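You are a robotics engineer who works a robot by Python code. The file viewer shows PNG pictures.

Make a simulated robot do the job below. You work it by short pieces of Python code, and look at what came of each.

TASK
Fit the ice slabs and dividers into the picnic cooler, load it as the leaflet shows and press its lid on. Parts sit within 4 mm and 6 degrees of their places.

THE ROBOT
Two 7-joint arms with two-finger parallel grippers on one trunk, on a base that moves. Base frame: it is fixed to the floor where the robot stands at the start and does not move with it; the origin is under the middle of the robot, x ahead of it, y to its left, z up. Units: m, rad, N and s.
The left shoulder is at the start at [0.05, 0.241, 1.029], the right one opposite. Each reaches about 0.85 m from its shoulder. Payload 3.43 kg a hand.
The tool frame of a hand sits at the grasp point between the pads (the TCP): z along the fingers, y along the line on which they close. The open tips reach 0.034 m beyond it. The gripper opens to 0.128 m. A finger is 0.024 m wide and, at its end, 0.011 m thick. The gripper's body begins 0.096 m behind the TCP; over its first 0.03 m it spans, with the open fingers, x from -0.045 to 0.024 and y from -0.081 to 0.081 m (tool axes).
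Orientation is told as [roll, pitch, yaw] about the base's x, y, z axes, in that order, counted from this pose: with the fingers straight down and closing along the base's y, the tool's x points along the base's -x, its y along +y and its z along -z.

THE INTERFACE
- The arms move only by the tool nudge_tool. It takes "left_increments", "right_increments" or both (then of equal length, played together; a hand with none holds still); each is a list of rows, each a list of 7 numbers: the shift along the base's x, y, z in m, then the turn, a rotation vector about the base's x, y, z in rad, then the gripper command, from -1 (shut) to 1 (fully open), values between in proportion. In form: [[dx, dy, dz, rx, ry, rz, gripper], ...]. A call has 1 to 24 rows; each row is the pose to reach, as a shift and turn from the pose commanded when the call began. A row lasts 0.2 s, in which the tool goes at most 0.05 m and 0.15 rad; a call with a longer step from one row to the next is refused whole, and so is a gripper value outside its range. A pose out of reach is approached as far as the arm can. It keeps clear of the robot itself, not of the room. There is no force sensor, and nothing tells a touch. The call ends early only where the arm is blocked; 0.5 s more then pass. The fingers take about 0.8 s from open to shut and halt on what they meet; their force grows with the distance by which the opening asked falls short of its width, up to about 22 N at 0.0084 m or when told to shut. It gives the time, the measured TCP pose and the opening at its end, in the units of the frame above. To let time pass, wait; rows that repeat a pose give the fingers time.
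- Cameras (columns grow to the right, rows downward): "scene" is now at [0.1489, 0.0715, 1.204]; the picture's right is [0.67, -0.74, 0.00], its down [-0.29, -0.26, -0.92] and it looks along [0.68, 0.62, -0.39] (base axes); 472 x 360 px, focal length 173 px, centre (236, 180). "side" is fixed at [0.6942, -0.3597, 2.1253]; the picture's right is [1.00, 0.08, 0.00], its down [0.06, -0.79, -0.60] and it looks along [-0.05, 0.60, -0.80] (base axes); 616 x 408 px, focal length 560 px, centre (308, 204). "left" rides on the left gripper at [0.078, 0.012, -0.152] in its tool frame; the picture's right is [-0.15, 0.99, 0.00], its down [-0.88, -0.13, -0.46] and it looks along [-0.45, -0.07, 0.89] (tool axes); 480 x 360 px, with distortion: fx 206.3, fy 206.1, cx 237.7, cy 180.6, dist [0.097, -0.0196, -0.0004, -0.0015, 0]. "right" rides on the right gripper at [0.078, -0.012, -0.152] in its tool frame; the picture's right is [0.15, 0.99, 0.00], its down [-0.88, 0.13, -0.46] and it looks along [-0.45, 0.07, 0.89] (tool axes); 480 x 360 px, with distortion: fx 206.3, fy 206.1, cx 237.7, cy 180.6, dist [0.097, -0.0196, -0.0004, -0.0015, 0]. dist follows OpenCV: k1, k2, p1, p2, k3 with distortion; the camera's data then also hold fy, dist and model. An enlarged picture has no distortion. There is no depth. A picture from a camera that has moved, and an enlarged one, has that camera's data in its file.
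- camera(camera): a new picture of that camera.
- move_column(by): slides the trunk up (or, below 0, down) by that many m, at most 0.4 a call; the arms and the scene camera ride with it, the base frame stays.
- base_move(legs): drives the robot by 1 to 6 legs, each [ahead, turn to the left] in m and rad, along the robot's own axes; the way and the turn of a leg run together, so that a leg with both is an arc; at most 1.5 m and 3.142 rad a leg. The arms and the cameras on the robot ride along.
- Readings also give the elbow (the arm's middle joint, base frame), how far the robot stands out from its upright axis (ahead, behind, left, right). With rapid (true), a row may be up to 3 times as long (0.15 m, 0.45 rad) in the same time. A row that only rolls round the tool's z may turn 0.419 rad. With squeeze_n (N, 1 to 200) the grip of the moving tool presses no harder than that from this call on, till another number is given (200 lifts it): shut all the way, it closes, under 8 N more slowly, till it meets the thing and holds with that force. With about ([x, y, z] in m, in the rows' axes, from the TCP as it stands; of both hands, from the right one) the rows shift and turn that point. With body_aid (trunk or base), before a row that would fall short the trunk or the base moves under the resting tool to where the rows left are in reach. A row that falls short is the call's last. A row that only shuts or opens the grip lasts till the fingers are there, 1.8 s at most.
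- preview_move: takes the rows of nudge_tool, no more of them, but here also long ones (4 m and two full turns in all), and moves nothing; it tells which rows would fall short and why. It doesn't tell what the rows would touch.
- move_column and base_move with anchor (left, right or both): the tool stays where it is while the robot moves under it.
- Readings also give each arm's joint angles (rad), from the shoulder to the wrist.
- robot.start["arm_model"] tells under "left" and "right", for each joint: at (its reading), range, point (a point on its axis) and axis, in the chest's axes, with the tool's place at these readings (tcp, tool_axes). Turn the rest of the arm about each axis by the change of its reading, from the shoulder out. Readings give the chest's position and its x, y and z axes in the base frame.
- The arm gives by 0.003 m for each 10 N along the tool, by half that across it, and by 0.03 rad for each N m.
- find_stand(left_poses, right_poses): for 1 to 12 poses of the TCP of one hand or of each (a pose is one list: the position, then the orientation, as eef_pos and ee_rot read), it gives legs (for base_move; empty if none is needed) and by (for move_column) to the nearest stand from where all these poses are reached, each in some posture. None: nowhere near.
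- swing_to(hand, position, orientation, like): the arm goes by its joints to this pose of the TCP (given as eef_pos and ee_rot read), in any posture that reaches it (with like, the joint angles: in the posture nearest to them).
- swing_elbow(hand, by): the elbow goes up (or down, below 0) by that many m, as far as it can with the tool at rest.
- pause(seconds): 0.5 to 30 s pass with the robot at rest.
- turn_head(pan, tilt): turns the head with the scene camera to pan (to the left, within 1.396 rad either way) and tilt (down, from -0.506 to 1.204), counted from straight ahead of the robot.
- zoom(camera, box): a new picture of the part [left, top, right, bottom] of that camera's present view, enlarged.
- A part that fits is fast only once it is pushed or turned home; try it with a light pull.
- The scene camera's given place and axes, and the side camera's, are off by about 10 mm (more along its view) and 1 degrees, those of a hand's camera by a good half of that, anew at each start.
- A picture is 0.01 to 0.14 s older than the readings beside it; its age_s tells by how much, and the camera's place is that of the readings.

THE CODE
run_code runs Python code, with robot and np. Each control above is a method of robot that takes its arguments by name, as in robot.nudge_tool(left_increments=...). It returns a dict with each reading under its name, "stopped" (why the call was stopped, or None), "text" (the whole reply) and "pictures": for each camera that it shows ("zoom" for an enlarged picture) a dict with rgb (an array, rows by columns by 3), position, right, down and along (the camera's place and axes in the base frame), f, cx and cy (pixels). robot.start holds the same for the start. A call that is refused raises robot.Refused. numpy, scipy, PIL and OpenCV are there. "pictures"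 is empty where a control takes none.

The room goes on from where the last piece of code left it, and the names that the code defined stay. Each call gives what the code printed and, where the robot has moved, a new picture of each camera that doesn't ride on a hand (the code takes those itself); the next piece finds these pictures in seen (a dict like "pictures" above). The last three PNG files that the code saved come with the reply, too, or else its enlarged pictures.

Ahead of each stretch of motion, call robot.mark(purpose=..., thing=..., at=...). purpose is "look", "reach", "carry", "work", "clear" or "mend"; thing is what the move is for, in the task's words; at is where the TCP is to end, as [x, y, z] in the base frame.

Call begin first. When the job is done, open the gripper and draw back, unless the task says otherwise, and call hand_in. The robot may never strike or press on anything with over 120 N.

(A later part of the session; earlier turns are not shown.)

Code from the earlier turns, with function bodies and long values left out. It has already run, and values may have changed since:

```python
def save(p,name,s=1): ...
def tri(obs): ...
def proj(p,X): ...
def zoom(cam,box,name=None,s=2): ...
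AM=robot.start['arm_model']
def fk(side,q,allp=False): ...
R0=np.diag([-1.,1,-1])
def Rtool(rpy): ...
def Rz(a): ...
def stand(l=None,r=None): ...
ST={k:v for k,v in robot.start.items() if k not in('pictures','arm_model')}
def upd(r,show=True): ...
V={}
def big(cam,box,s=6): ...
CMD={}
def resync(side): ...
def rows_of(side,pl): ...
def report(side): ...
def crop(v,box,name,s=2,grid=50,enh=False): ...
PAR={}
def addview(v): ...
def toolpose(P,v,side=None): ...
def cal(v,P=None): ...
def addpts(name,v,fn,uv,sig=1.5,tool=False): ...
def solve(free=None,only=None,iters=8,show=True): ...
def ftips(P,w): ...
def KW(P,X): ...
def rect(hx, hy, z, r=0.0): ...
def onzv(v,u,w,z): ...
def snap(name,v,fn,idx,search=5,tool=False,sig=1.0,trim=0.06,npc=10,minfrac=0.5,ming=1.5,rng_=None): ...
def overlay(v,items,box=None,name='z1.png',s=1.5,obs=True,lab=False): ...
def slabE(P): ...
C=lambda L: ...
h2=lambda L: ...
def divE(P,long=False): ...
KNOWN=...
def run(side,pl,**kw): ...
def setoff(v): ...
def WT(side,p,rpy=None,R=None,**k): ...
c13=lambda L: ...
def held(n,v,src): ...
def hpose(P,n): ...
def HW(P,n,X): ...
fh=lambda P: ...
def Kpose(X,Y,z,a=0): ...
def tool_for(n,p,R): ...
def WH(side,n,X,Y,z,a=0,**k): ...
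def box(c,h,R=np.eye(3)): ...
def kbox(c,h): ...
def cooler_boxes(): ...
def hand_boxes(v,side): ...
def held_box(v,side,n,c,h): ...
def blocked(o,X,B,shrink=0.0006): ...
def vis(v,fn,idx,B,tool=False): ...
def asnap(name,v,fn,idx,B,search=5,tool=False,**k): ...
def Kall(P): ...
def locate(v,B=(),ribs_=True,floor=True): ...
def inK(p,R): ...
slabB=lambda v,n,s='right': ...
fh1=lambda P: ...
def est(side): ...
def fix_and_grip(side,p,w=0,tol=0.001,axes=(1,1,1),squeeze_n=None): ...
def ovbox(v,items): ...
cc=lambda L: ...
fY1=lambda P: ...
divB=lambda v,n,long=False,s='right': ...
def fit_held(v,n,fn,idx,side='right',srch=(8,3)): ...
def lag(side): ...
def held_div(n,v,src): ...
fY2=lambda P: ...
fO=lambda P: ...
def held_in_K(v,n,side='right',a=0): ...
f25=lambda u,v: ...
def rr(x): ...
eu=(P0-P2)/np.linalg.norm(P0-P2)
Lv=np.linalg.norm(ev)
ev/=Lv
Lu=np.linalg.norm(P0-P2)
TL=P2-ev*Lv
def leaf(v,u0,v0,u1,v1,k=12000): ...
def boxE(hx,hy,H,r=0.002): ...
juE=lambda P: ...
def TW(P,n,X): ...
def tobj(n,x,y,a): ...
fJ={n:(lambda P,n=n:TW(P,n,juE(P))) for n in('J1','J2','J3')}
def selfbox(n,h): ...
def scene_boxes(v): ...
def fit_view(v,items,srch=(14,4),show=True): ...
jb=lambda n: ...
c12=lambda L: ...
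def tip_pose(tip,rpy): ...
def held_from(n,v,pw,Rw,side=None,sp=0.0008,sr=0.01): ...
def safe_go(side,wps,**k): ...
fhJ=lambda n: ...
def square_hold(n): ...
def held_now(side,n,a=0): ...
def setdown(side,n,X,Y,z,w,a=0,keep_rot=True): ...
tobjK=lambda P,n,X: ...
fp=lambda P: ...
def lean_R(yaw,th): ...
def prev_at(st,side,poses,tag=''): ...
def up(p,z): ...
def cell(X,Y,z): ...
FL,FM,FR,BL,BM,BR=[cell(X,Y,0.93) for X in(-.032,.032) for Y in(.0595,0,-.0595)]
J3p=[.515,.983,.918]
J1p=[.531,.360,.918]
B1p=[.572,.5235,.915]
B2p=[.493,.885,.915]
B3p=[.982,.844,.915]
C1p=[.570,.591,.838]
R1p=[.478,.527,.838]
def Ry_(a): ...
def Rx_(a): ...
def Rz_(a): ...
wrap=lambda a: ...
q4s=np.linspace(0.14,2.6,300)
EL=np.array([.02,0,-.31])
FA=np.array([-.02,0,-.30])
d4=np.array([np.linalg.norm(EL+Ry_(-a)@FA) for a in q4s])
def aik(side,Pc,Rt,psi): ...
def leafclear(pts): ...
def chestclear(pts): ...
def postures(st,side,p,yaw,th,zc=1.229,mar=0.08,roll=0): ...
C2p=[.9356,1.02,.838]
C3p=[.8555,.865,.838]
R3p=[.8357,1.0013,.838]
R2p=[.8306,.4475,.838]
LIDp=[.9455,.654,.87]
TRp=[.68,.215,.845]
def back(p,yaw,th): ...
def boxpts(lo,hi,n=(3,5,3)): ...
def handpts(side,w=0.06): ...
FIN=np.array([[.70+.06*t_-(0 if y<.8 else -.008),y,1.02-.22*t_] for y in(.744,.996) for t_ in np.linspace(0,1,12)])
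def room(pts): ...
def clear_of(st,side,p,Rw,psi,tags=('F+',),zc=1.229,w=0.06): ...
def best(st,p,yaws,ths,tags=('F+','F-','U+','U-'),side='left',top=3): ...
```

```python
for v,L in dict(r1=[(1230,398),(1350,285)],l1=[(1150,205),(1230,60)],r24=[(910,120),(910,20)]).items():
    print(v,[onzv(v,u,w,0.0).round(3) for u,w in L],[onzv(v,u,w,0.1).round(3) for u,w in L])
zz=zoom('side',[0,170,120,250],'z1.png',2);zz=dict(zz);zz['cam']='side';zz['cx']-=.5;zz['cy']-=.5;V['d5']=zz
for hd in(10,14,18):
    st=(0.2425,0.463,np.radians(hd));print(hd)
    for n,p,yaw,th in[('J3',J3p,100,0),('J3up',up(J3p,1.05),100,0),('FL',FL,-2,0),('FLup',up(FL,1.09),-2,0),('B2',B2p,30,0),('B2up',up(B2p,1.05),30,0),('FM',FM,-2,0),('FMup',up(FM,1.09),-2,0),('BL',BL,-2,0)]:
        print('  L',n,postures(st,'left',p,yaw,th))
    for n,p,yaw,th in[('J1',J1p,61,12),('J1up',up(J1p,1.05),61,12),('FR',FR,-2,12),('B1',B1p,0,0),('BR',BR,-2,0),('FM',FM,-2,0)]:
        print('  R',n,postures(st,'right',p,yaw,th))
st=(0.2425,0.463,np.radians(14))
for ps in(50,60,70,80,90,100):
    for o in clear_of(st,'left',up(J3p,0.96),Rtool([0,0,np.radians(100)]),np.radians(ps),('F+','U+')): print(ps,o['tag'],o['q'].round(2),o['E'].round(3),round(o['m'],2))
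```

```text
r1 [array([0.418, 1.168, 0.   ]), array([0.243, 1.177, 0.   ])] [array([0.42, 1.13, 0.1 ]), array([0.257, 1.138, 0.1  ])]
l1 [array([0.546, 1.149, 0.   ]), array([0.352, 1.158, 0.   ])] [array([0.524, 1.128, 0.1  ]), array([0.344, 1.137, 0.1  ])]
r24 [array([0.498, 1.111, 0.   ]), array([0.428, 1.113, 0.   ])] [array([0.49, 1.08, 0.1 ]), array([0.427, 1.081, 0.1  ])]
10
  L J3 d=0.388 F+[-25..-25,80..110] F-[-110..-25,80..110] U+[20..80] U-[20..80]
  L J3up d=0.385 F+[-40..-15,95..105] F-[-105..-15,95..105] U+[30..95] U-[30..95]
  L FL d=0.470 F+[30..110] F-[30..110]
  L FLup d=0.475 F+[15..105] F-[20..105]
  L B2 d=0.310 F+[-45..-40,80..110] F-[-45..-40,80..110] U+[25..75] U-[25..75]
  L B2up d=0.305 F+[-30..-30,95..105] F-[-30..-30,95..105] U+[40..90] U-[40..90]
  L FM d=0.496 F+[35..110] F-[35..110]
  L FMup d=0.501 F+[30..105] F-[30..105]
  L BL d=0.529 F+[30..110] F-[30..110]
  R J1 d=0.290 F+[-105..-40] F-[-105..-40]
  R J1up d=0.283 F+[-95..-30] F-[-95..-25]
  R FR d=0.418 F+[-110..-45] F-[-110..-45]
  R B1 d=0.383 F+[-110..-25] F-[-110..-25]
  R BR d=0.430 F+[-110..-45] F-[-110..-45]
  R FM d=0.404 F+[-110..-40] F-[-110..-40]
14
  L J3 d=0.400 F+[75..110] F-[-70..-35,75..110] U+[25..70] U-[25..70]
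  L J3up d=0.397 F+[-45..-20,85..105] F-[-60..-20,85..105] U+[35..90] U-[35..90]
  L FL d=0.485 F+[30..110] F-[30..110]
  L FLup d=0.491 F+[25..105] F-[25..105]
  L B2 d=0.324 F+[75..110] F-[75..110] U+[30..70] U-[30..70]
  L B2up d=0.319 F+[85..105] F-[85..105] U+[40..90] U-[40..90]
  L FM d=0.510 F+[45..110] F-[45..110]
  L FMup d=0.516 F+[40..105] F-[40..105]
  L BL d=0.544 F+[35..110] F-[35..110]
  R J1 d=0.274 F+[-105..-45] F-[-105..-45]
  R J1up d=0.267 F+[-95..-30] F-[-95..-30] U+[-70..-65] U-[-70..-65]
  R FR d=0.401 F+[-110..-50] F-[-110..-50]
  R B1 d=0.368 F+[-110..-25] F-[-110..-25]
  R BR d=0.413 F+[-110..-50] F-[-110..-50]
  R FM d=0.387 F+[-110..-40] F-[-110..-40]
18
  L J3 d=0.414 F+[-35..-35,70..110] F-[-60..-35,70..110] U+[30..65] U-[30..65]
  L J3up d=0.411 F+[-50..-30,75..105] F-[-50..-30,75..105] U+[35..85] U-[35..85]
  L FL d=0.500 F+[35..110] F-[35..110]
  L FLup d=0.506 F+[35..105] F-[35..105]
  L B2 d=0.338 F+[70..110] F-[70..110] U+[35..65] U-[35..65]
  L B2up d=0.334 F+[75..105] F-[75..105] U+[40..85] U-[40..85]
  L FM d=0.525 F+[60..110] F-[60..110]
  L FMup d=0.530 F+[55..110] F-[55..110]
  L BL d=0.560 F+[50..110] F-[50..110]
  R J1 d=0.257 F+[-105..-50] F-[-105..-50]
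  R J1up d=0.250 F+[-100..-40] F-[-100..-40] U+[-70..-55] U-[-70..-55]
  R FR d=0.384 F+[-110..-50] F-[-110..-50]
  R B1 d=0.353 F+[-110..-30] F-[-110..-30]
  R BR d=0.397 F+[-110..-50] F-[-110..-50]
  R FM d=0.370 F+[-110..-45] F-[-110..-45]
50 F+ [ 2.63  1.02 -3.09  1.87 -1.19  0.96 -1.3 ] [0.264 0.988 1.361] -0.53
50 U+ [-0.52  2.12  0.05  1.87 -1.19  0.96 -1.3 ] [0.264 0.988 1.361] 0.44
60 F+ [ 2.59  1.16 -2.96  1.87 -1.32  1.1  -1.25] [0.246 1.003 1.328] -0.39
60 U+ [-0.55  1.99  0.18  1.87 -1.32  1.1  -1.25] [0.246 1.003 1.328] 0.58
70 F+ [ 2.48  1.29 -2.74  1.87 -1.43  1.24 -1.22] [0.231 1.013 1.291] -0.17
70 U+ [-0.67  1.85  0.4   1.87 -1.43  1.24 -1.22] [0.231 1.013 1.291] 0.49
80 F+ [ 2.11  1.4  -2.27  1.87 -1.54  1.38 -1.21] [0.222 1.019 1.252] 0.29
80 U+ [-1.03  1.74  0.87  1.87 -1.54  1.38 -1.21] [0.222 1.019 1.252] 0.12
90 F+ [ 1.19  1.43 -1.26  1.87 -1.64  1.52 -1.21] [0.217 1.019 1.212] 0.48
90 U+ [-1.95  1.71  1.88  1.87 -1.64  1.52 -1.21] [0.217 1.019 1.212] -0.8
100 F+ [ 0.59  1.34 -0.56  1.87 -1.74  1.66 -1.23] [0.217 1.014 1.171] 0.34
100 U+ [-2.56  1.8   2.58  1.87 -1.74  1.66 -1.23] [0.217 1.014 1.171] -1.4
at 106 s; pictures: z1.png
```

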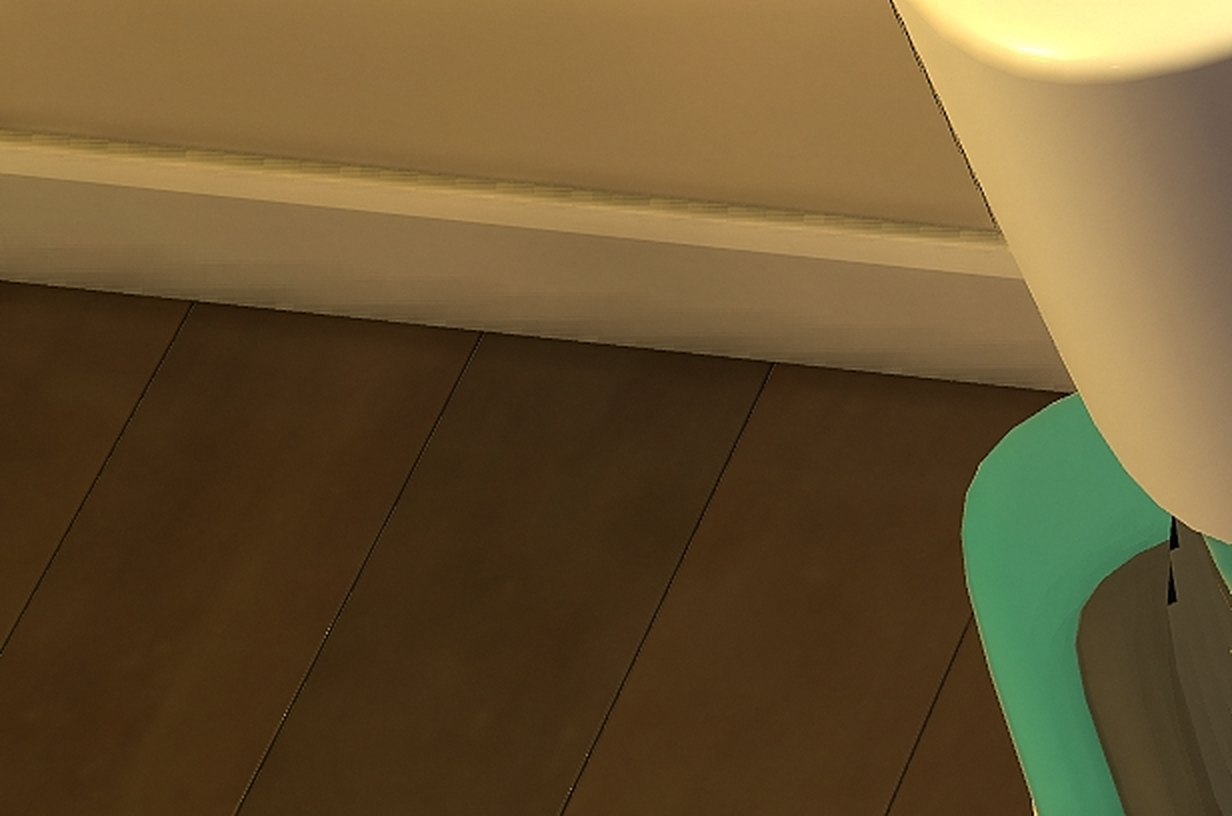

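```python
def chest_now():
    A=np.array(ST['chest axes']);return np.array(ST['chest position']),np.arctan2(A[0][1],A[0][0])
def base(legs):
    c0,h0=chest_now();old={s:(CMD[s][0].copy(),CMD[s][1].copy()) for s in CMD}
    r=upd(robot.base_move(legs=legs),False);c1,h1=chest_now()
    print('stopped',r['stopped'],[l for l in r['text'].split('\n') if l.split(':')[0] not in KNOWN],'chest',c1,'heading',np.degrees(h1).round(1),'robot',ST['robot x, y, heading'])
    for s in CMD:
        Rd=Rz(h1-h0);p=Rd@(old[s][0]-c0)+c1;p[2]=old[s][0][2];CMD[s]=[p,Rd@old[s][1]];report(s)
robot.mark(purpose='reach',thing='juice box',at=[0.533,0.366,0.918])
base([[0.04,0],[0,np.radians(16)-0.553]])
V['s30']=big('scene',[60,140,372,290]);addview('s30');locate('s30',ribs_=False,floor=False)
overlay('s30',[(Kall,),(fJ['J1'],),(fJ['J3'],)],box=[0,0,1880,900],s=1)
```

```text
stopped stopped in leg 2: the robot was blocked; the commanded pose is now the measured one ['stopped in leg 2: the robot was blocked; the commanded pose is now the measured one'] chest [0.2427 0.4621 1.23  ] heading 32.4 robot [0.2446, 0.4595, 0.564]
right t 108.5 cmd [0.7669 0.4771 1.07  ] [ 0.     0.    -0.023] | err mm [ 0.5 -0.2 -0.4] fk [-0.1 -1.8 -0.9] mrad [ 1.1  2.  -8.2] | w 0.0717 
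   q [1.819, 0.956, -1.651, 1.812, -1.401, 1.655, -1.688] elbow [0.7023, 0.1831, 1.2787] chest [0.2427, 0.4621, 1.23]
left t 108.5 cmd [0.3233 0.8949 1.3656] [0.    0.    0.566] | err mm [ 3.2  1.  -0.1] fk [ 1.6  0.2 -0.5] mrad [-0.5  0.8 -0.2] | w 0.1281 
   q [-0.012, 2.365, 0.693, 1.593, -0.648, 2.005, -2.594] elbow [0.0594, 0.8796, 1.4623] chest [0.2427, 0.4621, 1.23]
cooler edges [0, 1, 2, 3] rms 0.38
at 109 s; pictures: scene, side, z1.png
```

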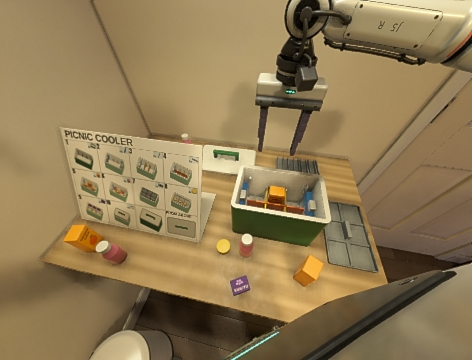

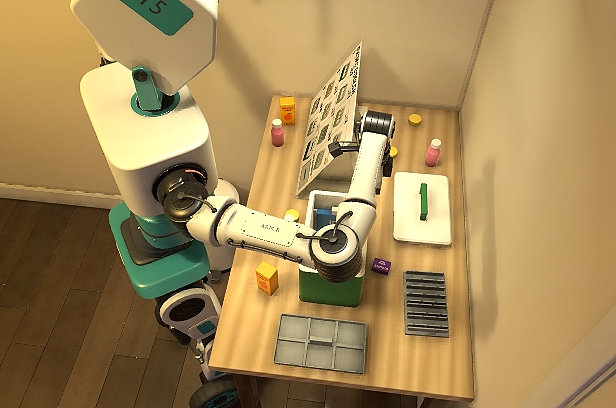

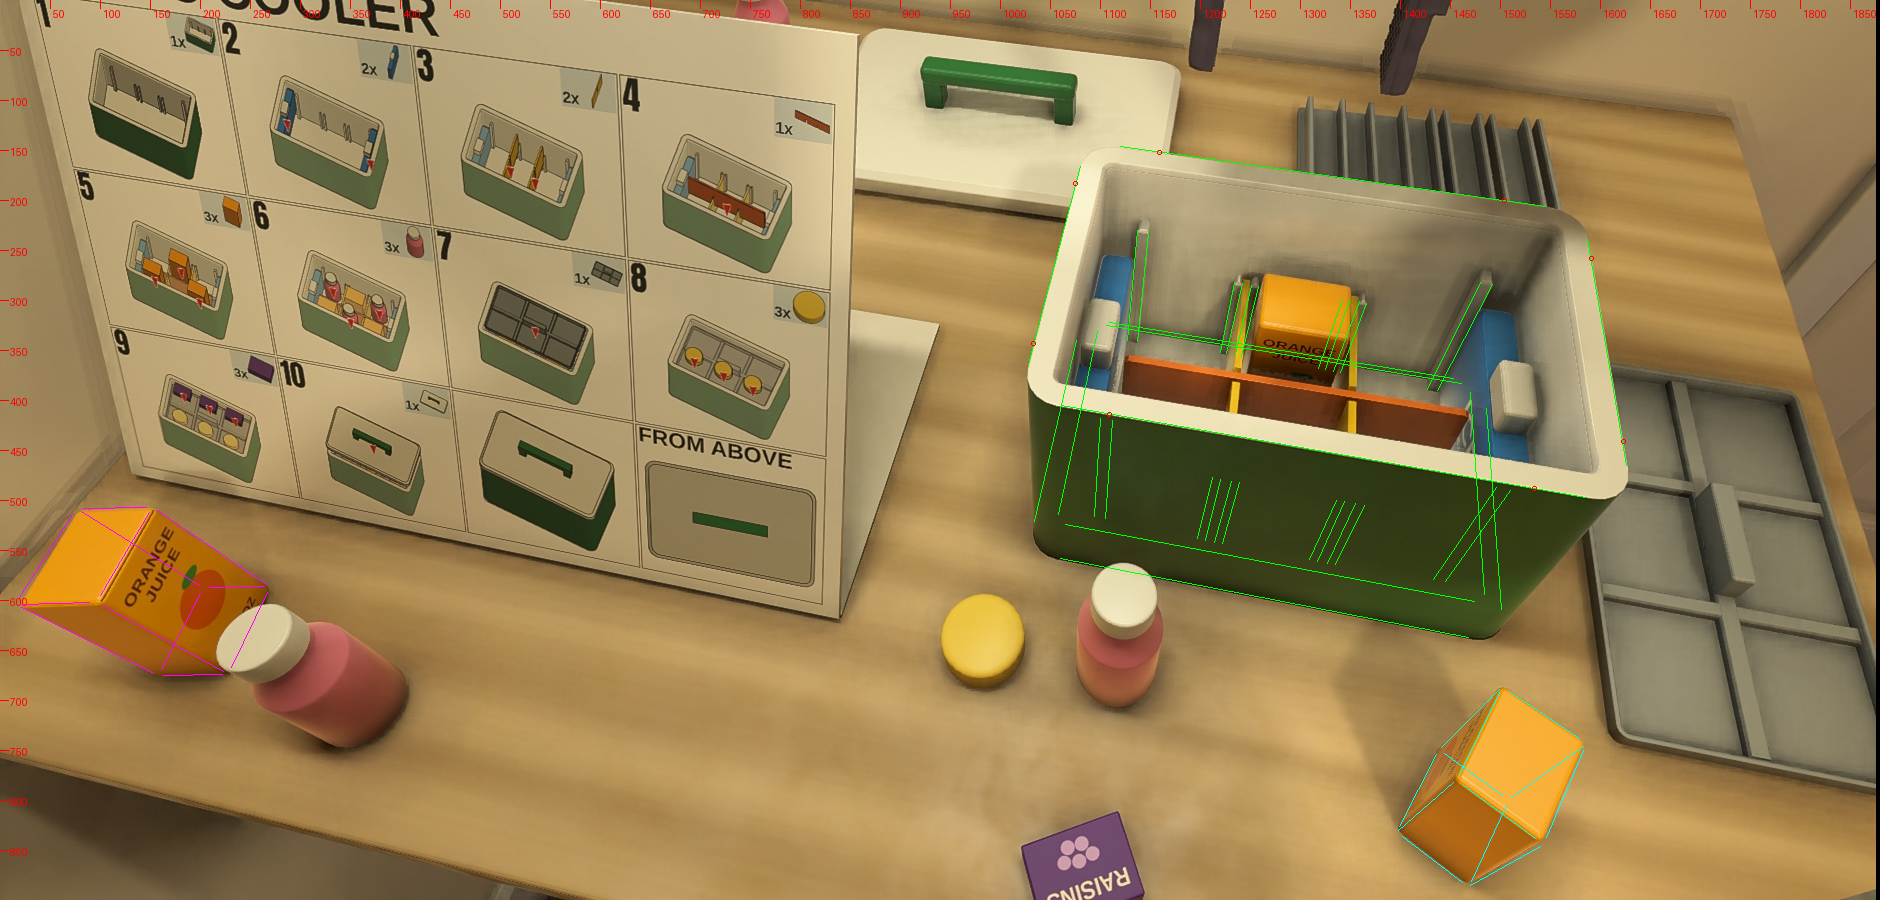

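```python
import inspect
print({k:(np.round(v,4).tolist() if isinstance(v,(list,np.ndarray)) else v) for k,v in ST.items() if k not in ('pictures','text')})
print(ST.get('text'))
p=big('side',[120,60,420,330])
save(p,'a.png',0.6)
```

```text
{'stopped': 'stopped in leg 2: the robot was blocked; the commanded pose is now the measured one', 'clock': 108.5, 'left_eef_pos': [0.3265, 0.8959, 1.3655], 'left_ee_rot': [0.0, 0.001, 0.566], 'left_width': 0.1281, 'left_joint angles': [-0.012, 2.365, 0.693, 1.593, -0.648, 2.005, -2.594], 'left_elbow': [0.0594, 0.8796, 1.4623], 'right_eef_pos': [0.7674, 0.4769, 1.0696], 'right_ee_rot': [0.001, 0.002, -0.031], 'right_width': 0.0717, 'right_joint angles': [1.819, 0.956, -1.651, 1.812, -1.401, 1.655, -1.688], 'right_elbow': [0.7023, 0.1831, 1.2787], 'trunk travel left (down, up)': [-0.402, -0.001], 'robot x, y, heading': [0.2446, 0.4595, 0.564], 'stands out': [0.506, 0.28, 0.523, 0.547], 'chest position': [0.2427, 0.4621, 1.23], 'chest axes': [[0.8445, 0.5355, 0.0], [-0.5355, 0.8445, 0.0001], [0.0001, -0.0001, 1.0]], 'head pan, tilt': [-0.401, 0.852], "right joints allow a turn about the tool's z of": [4.712, -1.222], 'right hand out of reach, approached as far as the arm can': "row 6 (row 6: the arm would meet the robot's body; short by 0.011 m and 0.0 rad)", 'stopped in leg 2': 'the robot was blocked; the commanded pose is now the measured one'}
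clock: 108.5
left_eef_pos: [0.3265, 0.8959, 1.3655]
left_ee_rot: [0.0, 0.001, 0.566]
left_width: 0.1281
left_joint angles: [-0.012, 2.365, 0.693, 1.593, -0.648, 2.005, -2.594]
left_elbow: [0.0594, 0.8796, 1.4623]
right_eef_pos: [0.7674, 0.4769, 1.0696]
right_ee_rot: [0.001, 0.002, -0.031]
right_width: 0.0717
right_joint angles: [1.819, 0.956, -1.651, 1.812, -1.401, 1.655, -1.688]
right_elbow: [0.7023, 0.1831, 1.2787]
trunk travel left (down, up): [-0.402, -0.001]
robot x, y, heading: [0.2446, 0.4595, 0.564]
stands out: [0.506, 0.28, 0.523, 0.547]
chest position: [0.2427, 0.4621, 1.23]
chest axes: [[0.8445, 0.5355, 0.0], [-0.5355, 0.8445, 0.0001], [0.0001, -0.0001, 1.0]]
head pan, tilt: [-0.401, 0.852]
stopped in leg 2: the robot was blocked; the commanded pose is now the measured one
at 109 s; pictures: a.png
```

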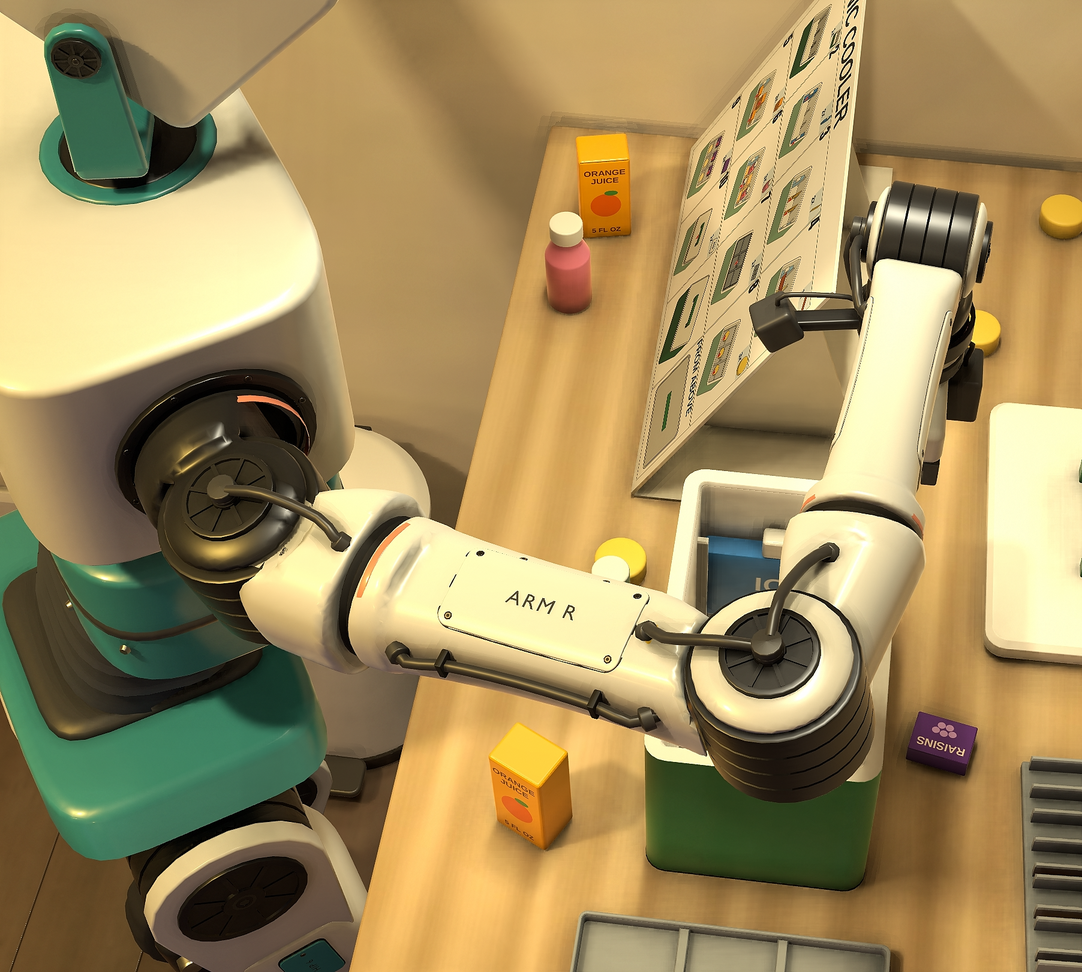

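```python
p=big('side',[100,230,300,408]); V['d6']=p
save(p,'a.png',1.0)
r=robot.camera(camera='side'); 
from PIL import Image
Image.fromarray(r['pictures']['side']['rgb']).resize((1232,816),Image.LANCZOS).save('b.png')
print(r['text'][:600])
print(robot.start['text'][:3000])
```

```text
taken
clock: 0.0
left_eef_pos: [0.3007, 0.3223, 1.1652]
left_ee_rot: [0.001, -0.002, -0.001]
left_width: 0.1281
left_joint angles: [-0.012, 2.37, 0.693, 1.585, -0.644, 2.011, -2.597]
left_elbow: [0.0685, 0.4467, 1.2603]
right_eef_pos: [0.3727, 0.0278, 1.1206]
right_ee_rot: [-0.002, -0.001, -0.001]
right_width: 0.128
right_joint angles: [2.218, 0.019, -1.332, 1.157, -1.023, 2.011, -1.798]
right_elbow: [0.2979, -0.2258, 1.2212]
trunk travel left (down, up): [-0.2, 0.201]
robot x, y, heading: [0.0022, -0.0025, -0.003]
stands out: [0.417, 0.28, 0.522, 0.296]
chest position: [-0.0005, -0.0007, 1.0289]
chest axes: [[1.0, 0.0, 0.0], [0.0, 1.0, 0.0], [0.0, 0.0, 1.0]]
head pan, tilt: [0.737, 0.405]
at 109 s; pictures: a.png, b.png
```

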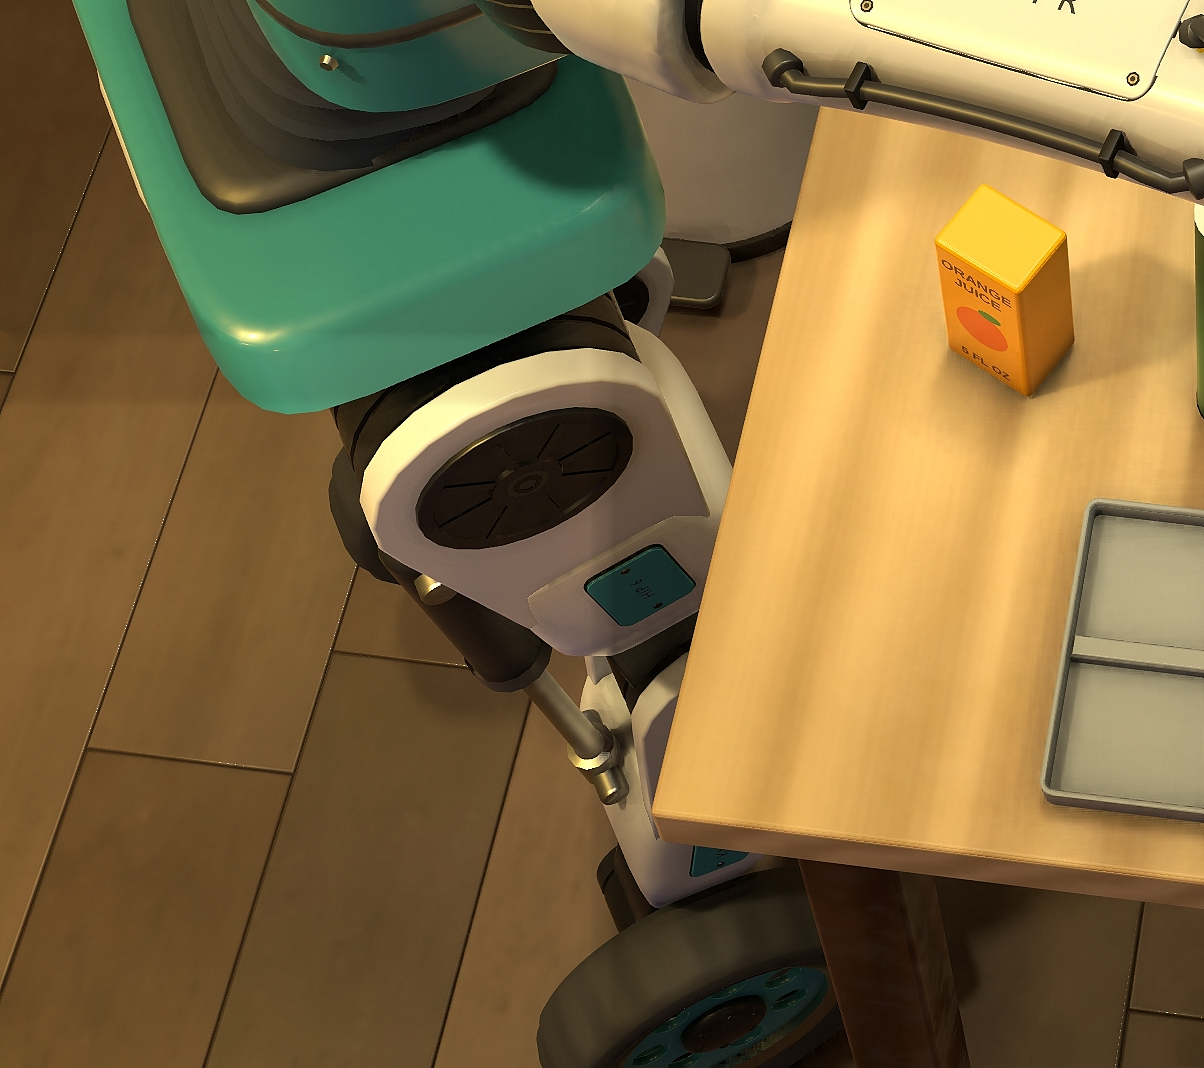

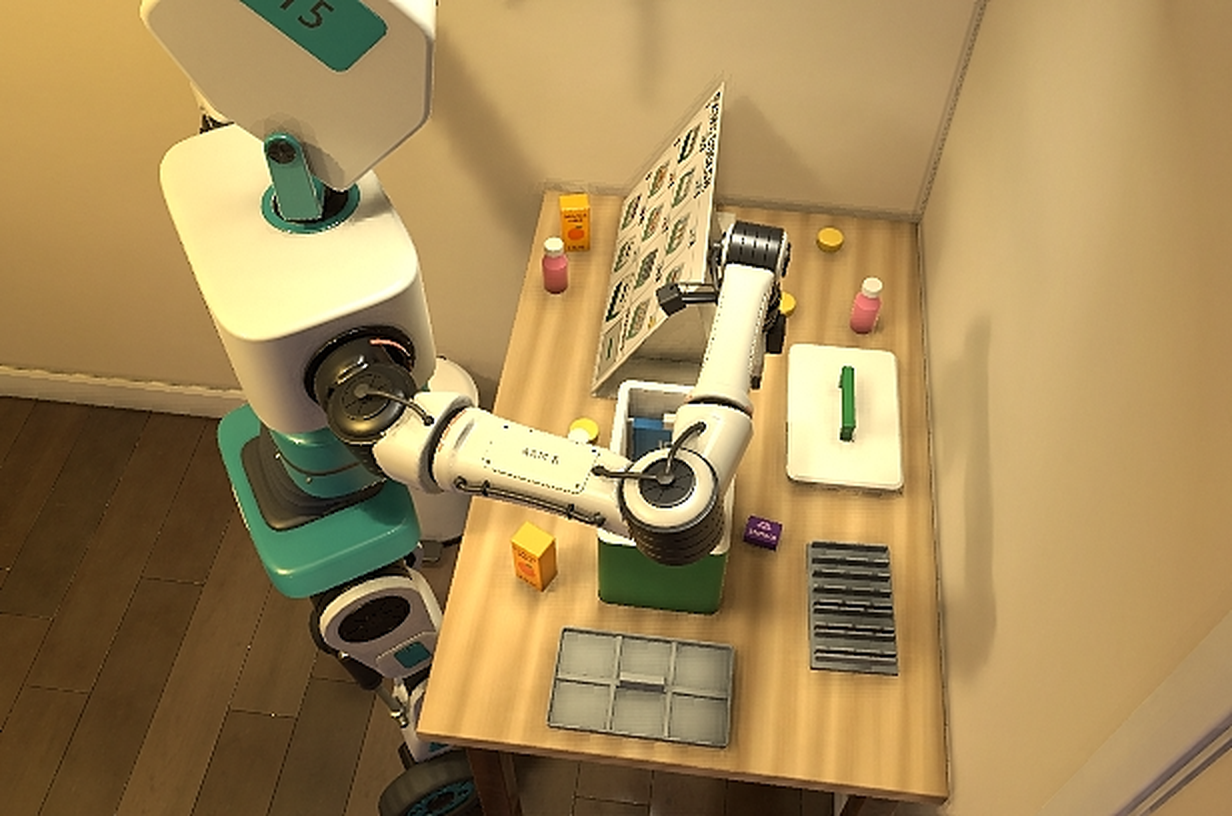

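```python
p=big('scene',[0,120,472,360]); V['s31']=p
save(p,'a.png',0.55)
print(p['position'],p['along'])
```

```text
[0.3889 0.5152 1.3617] [ 0.65    0.1077 -0.7523]
at 109 s; pictures: a.png
```

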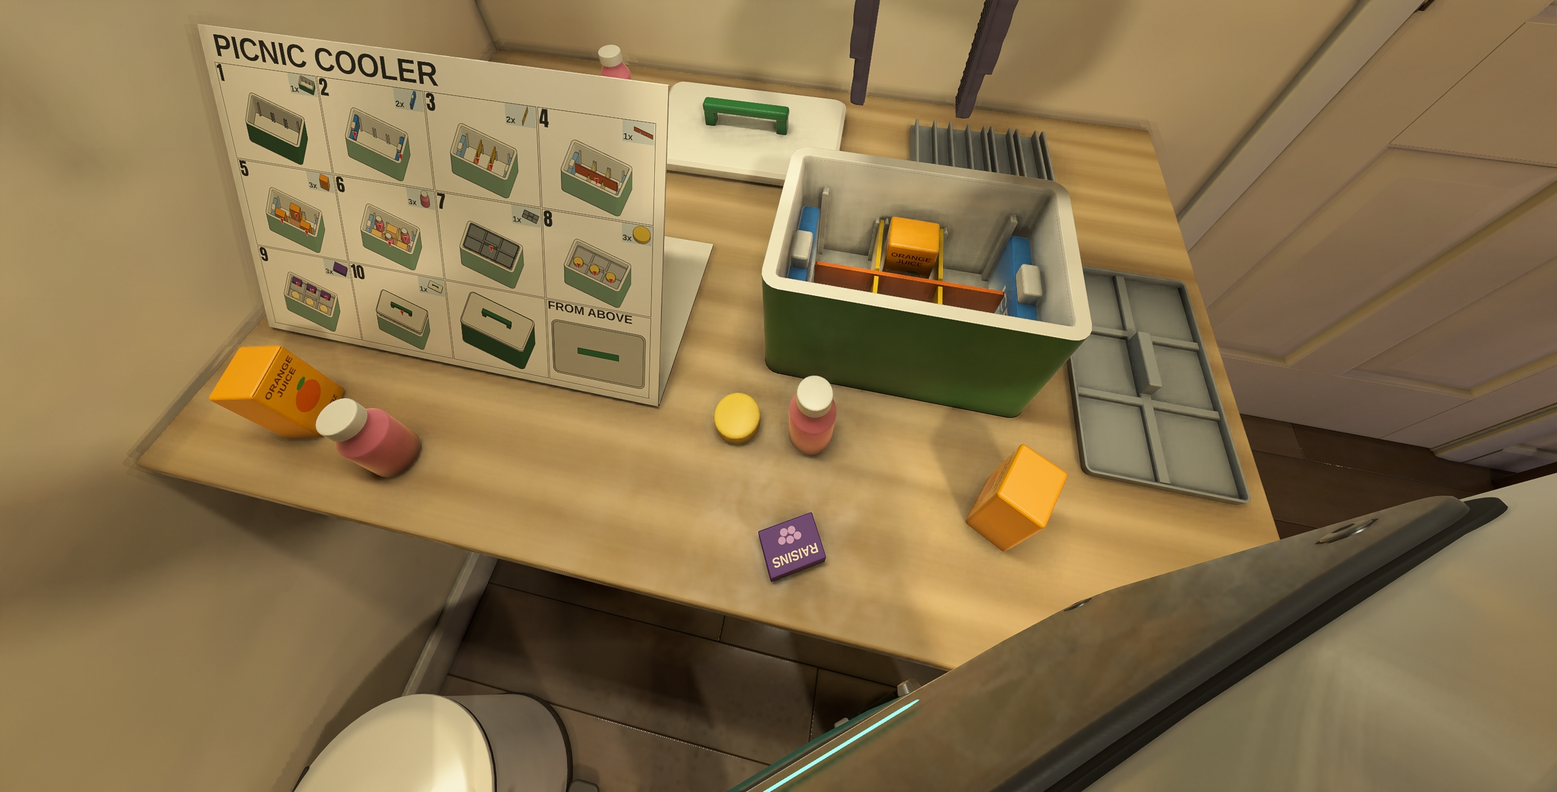

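```python
resync('right'); resync('left')
BASE=tuple(ST['robot x, y, heading'])
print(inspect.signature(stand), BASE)
print('J1p',J1p,'\nFR',FR,'\nB3p',B3p,'\nC2p',C2p,'\nTRp',TRp,'\nLIDp',LIDp)
for nm,kw in [('J1 r',dict(r=J1p)),('J1+FR r',dict(r=J1p+FR)),('B1 r',dict(r=B1p+BR)),('TR r',dict(r=TRp)),('B3 l',dict(l=B3p)),('C2 l',dict(l=C2p)),('C3 l',dict(l=C3p)),('R3 l',dict(l=R3p)),('LID l',dict(l=LIDp)),('LID r',dict(r=LIDp)),('B3 r',dict(r=B3p)),('C2 r',dict(r=C2p)),('J3 l',dict(l=J3p+FL)),('R2 l',dict(l=R2p)),('TR l',dict(l=TRp))]:
    try:
        print(nm, stand(**kw))
    except Exception as e: print(nm,'ERR',e)
```

```text
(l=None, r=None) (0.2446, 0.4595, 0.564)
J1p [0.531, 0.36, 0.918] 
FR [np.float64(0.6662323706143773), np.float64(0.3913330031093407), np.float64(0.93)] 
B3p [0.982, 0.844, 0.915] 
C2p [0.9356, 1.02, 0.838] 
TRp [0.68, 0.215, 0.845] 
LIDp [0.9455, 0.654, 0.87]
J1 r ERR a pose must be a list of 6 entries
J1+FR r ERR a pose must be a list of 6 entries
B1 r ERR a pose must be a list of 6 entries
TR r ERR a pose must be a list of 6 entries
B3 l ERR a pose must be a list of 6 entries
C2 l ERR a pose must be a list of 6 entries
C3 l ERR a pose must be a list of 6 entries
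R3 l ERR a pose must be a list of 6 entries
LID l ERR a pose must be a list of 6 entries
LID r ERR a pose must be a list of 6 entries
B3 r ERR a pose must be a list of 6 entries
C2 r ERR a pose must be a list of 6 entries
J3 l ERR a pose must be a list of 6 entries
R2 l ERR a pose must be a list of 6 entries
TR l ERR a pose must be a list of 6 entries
at 109 s; pictures: none, as the robot has not moved
```

```python
import dis
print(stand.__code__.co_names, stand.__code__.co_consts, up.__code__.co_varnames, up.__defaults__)
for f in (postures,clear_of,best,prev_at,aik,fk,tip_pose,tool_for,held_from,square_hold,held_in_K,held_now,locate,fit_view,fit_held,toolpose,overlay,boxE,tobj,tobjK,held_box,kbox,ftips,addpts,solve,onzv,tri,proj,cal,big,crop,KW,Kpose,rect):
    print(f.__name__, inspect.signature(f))
def P6(p,yaw,lean=0): return [float(p[0]),float(p[1]),float(p[2]),0.0,float(np.radians(lean)),float(np.radians(yaw))]
def fs(l=None,r=None):
    kw={}
    if l: kw['left_poses']=l
    if r: kw['right_poses']=r
    o=robot.find_stand(**kw)
    x,y,h=ST['robot x, y, heading']
    legs=o.get('legs')
    if legs is None: return o['text']
    for a,t in legs:
        if abs(t)<1e-6: x+=a*np.cos(h); y+=a*np.sin(h)
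        else:
            R=a/t; x+=R*(np.sin(h+t)-np.sin(h)); y-=R*(np.cos(h+t)-np.cos(h)); h+=t
    return (round(x,3),round(y,3),round(np.degrees(h),1),legs,o.get('by'))
for nm,kw in [('J1 r',dict(r=[P6(J1p,61)])),('J1+FR r',dict(r=[P6(J1p,61),P6(FR,0)])),('B1 r',dict(r=[P6(B1p,0),P6(BR,0)])),('TR r',dict(r=[P6(TRp,0)])),('B3 l',dict(l=[P6(B3p,195)])),('C2 l',dict(l=[P6(C2p,250)])),('C3 l',dict(l=[P6(C3p,200)])),('R3 l',dict(l=[P6(R3p,103)])),('LID l',dict(l=[P6(LIDp,88)])),('LID r',dict(r=[P6(LIDp,-92)])),('B3 r',dict(r=[P6(B3p,0)])),('C2 r',dict(r=[P6(C2p,0)])),('J3 l',dict(l=[P6(J3p,100),P6(FL,180)])),('R2 l',dict(l=[P6(R2p,167)])),('TR l',dict(l=[P6(TRp,180)]))]:
    try:
        print(nm, fs(**kw))
    except Exception as e: print(nm,'ERR',e)
```

```text
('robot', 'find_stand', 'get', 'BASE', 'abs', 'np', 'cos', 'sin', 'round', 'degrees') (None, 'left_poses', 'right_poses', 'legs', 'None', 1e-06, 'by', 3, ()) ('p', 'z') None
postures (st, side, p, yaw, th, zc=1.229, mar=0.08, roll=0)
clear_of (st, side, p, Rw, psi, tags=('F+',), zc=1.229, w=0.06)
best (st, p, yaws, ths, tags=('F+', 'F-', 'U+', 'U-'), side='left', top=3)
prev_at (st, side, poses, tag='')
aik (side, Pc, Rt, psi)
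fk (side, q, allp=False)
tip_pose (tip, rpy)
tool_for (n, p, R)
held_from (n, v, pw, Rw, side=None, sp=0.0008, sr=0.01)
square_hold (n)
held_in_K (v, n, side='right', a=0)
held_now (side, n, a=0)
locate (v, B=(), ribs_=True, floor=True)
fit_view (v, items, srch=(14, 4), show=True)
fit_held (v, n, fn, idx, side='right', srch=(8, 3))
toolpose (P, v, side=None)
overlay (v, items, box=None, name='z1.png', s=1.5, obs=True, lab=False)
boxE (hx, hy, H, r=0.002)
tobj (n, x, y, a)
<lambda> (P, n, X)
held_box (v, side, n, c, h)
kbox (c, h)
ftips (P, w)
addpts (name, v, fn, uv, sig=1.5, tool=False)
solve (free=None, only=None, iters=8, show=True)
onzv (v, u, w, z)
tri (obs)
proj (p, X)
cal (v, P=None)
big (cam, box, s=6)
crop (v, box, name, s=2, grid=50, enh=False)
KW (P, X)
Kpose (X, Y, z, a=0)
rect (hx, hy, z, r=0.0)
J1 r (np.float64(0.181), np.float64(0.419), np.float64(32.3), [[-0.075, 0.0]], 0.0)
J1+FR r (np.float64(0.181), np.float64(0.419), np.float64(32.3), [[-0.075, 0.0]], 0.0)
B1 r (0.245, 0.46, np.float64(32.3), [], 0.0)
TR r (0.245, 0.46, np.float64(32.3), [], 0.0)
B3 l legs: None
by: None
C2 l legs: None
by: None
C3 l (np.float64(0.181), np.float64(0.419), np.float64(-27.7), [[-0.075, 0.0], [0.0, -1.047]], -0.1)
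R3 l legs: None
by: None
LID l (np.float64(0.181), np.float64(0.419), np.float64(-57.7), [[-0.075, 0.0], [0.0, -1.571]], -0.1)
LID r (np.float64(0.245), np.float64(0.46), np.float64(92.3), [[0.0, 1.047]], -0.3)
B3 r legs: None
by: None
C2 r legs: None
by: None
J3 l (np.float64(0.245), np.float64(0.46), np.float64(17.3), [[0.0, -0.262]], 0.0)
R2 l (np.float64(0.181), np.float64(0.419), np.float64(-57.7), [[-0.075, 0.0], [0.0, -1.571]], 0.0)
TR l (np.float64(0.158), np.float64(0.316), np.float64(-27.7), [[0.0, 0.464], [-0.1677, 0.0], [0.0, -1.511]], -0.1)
at 109 s; pictures: scene, side
```

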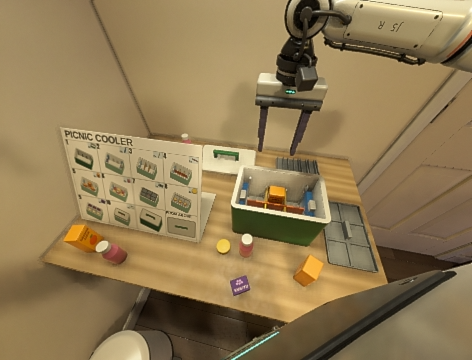

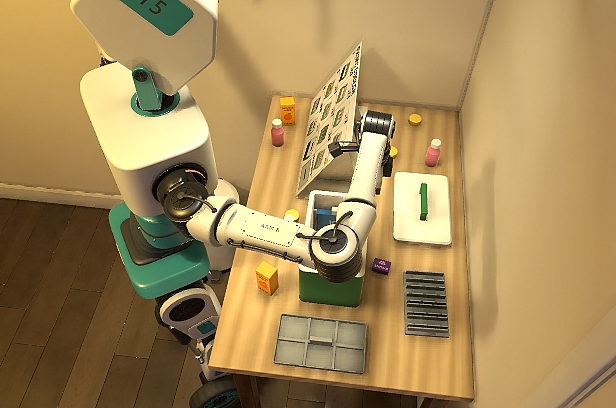

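```python
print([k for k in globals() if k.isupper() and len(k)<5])
q=np.array(ST['right_joint angles']); o=fk('right',q,True); print(type(o),[np.round(np.array(x),3).tolist() for x in o][:3])
def pin(x,y,h,dz=0.0,rad=0.57):
    c,s=np.cos(h),np.sin(h); out={}
    for side,sg in (('l',1),('r',-1)):
        L=[]
        for az in (0,60,110):
            a=np.radians(az*sg)
            px=0.05+rad*np.cos(a); py=sg*0.241+rad*np.sin(a)
            L.append([x+c*px-s*py,y+s*px+c*py,1.229+dz-0.27+0.12,0,0,h+a+(np.pi/2*sg)])
        out[side]=[[float(t) for t in p] for p in L]
    return out
x0,y0,h0=ST['chest position'][0],ST['chest position'][1],ST['robot x, y, heading'][2]
for dh in range(-90,91,15):
    print(dh, round(np.degrees(h0)+dh,1), fs(**pin(x0,y0,h0+np.radians(dh))))
```

```text
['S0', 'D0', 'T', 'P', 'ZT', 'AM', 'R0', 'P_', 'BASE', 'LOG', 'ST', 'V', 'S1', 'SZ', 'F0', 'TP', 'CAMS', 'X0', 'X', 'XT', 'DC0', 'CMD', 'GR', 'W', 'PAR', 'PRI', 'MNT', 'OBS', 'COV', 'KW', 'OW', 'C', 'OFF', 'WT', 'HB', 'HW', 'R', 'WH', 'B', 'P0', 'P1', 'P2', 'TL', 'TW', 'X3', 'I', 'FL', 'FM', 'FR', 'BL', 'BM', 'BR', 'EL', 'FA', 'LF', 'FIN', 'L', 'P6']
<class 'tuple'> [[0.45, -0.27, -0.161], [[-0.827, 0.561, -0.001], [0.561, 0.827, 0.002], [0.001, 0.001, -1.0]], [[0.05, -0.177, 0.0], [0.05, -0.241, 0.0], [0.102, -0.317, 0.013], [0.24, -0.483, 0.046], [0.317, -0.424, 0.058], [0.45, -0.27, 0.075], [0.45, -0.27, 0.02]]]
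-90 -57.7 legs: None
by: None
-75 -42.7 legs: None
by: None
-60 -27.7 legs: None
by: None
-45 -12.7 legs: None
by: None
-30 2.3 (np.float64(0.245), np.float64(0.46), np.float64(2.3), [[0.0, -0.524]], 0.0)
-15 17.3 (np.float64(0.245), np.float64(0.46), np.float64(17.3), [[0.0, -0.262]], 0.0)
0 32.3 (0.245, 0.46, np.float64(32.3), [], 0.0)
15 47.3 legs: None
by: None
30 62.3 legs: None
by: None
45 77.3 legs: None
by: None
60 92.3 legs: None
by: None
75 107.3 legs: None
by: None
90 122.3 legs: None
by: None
at 109 s; pictures: scene, side
```

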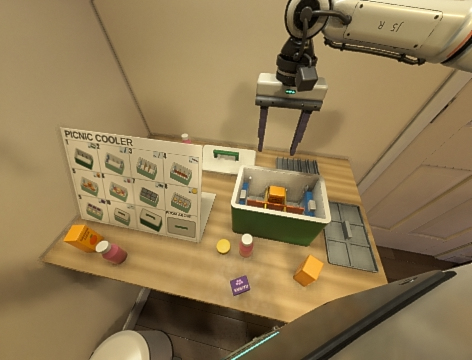

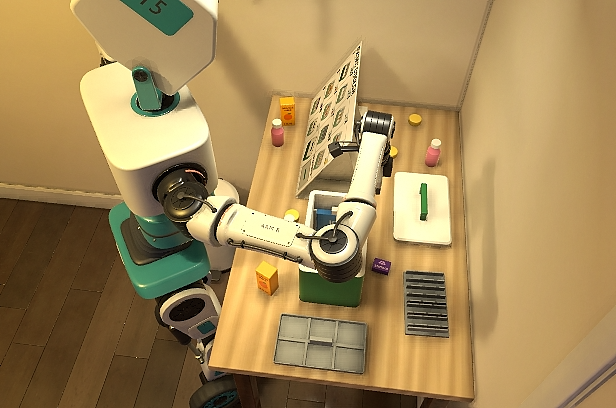

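```python
addview('d6')
cv=cal('d6')
print({k:(np.round(v,3) if k!='rgb' else None) for k,v in cv.items() if k in('position','f','cx','cy')})
def ray(cv,u,w):
    d=np.array(cv['along'])+np.array(cv['right'])*(u-cv['cx'])/cv['f']+np.array(cv['down'])*(w-cv['cy'])/cv['f']
    return np.array(cv['position']),d
c,s=np.cos(h0),np.sin(h0); Rb=np.array([[c,-s,0],[s,c,0],[0,0,1]]); tb=np.array([x0,y0,0])
for nm,(u,w),yr in [('hip centre',(525,480),-0.2),('hip centre',(525,480),-0.23),('hip front',(650,390),-0.2),('thigh front',(715,500),-0.2),('knee back',(635,720),-0.2),('knee top',(680,662),-0.2),('knee low',(655,830),-0.2),('piston',(600,760),-0.16),('wheel hub',(730,1025),-0.25),('pelvis FR',(660,230),-0.15),('pelvis BR',(270,405),-0.15)]:
    o,d=ray(cv,u,w); o=Rb.T@(o-tb); d=Rb.T@d; t=(yr-o[1])/d[1]; print(nm,np.round(o+t*d,3))
for off in [(-0.075,0),(0,0.075),(-0.075,0.075),(0,-0.075),(0.075,0),(0.075,0.075)]:
    xx=x0+c*off[0]-s*off[1]; yy=y0+s*off[0]+c*off[1]
    res=[]
    for dh in range(-90,46,15):
        r=fs(**pin(xx,yy,h0+np.radians(dh)))
        res.append((round(np.degrees(h0)+dh), (float(r[0]),float(r[1]),float(r[2]),r[4]) if isinstance(r,tuple) else None))
    print(round(xx,3),round(yy,3),res)
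```

```text
{'position': array([ 0.696, -0.353,  2.127]), 'f': np.float64(3363.0), 'cx': np.float64(1249.537), 'cy': np.float64(-156.505)}
hip centre [-0.026 -0.2    0.793]
hip centre [-0.027 -0.23   0.848]
hip front [ 0.036 -0.2    0.822]
thigh front [ 0.051 -0.2    0.702]
knee back [-0.017 -0.2    0.519]
knee top [ 0.013 -0.2    0.558]
knee low [-0.026 -0.2    0.382]
piston [-0.039 -0.16   0.404]
wheel hub [-0.027 -0.25   0.2  ]
pelvis FR [ 0.066 -0.15   0.859]
pelvis BR [-0.111 -0.15   0.852]
0.179 0.422 [(-58, (0.181, 0.419, -57.7, 0.0)), (-43, None), (-28, (0.181, 0.419, -27.7, 0.0)), (-13, None), (2, (0.181, 0.419, 2.3, 0.0)), (17, (0.181, 0.419, 17.3, 0.0)), (32, (0.181, 0.419, 32.3, 0.0)), (47, (0.181, 0.419, 47.3, 0.0)), (62, (0.181, 0.419, 62.3, 0.0)), (77, None)]
0.203 0.525 [(-58, None), (-43, None), (-28, None), (-13, None), (2, None), (17, None), (32, None), (47, None), (62, None), (77, None)]
0.139 0.485 [(-58, (0.141, 0.483, -57.6, 0.0)), (-43, None), (-28, (0.141, 0.483, -27.7, 0.0)), (-13, None), (2, (0.141, 0.483, 2.3, 0.0)), (17, (0.141, 0.483, 17.4, 0.0)), (32, (0.141, 0.483, 32.3, 0.0)), (47, (0.141, 0.483, 47.3, 0.0)), (62, (0.141, 0.483, 62.3, 0.0)), (77, None)]
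0.283 0.399 [(-58, None), (-43, None), (-28, None), (-13, None), (2, None), (17, None), (32, None), (47, None), (62, None), (77, None)]
0.306 0.502 [(-58, None), (-43, None), (-28, None), (-13, None), (2, None), (17, None), (32, None), (47, None), (62, None), (77, None)]
0.266 0.566 [(-58, None), (-43, None), (-28, None), (-13, None), (2, None), (17, None), (32, None), (47, None), (62, None), (77, None)]
at 109 s; pictures: scene, side
```

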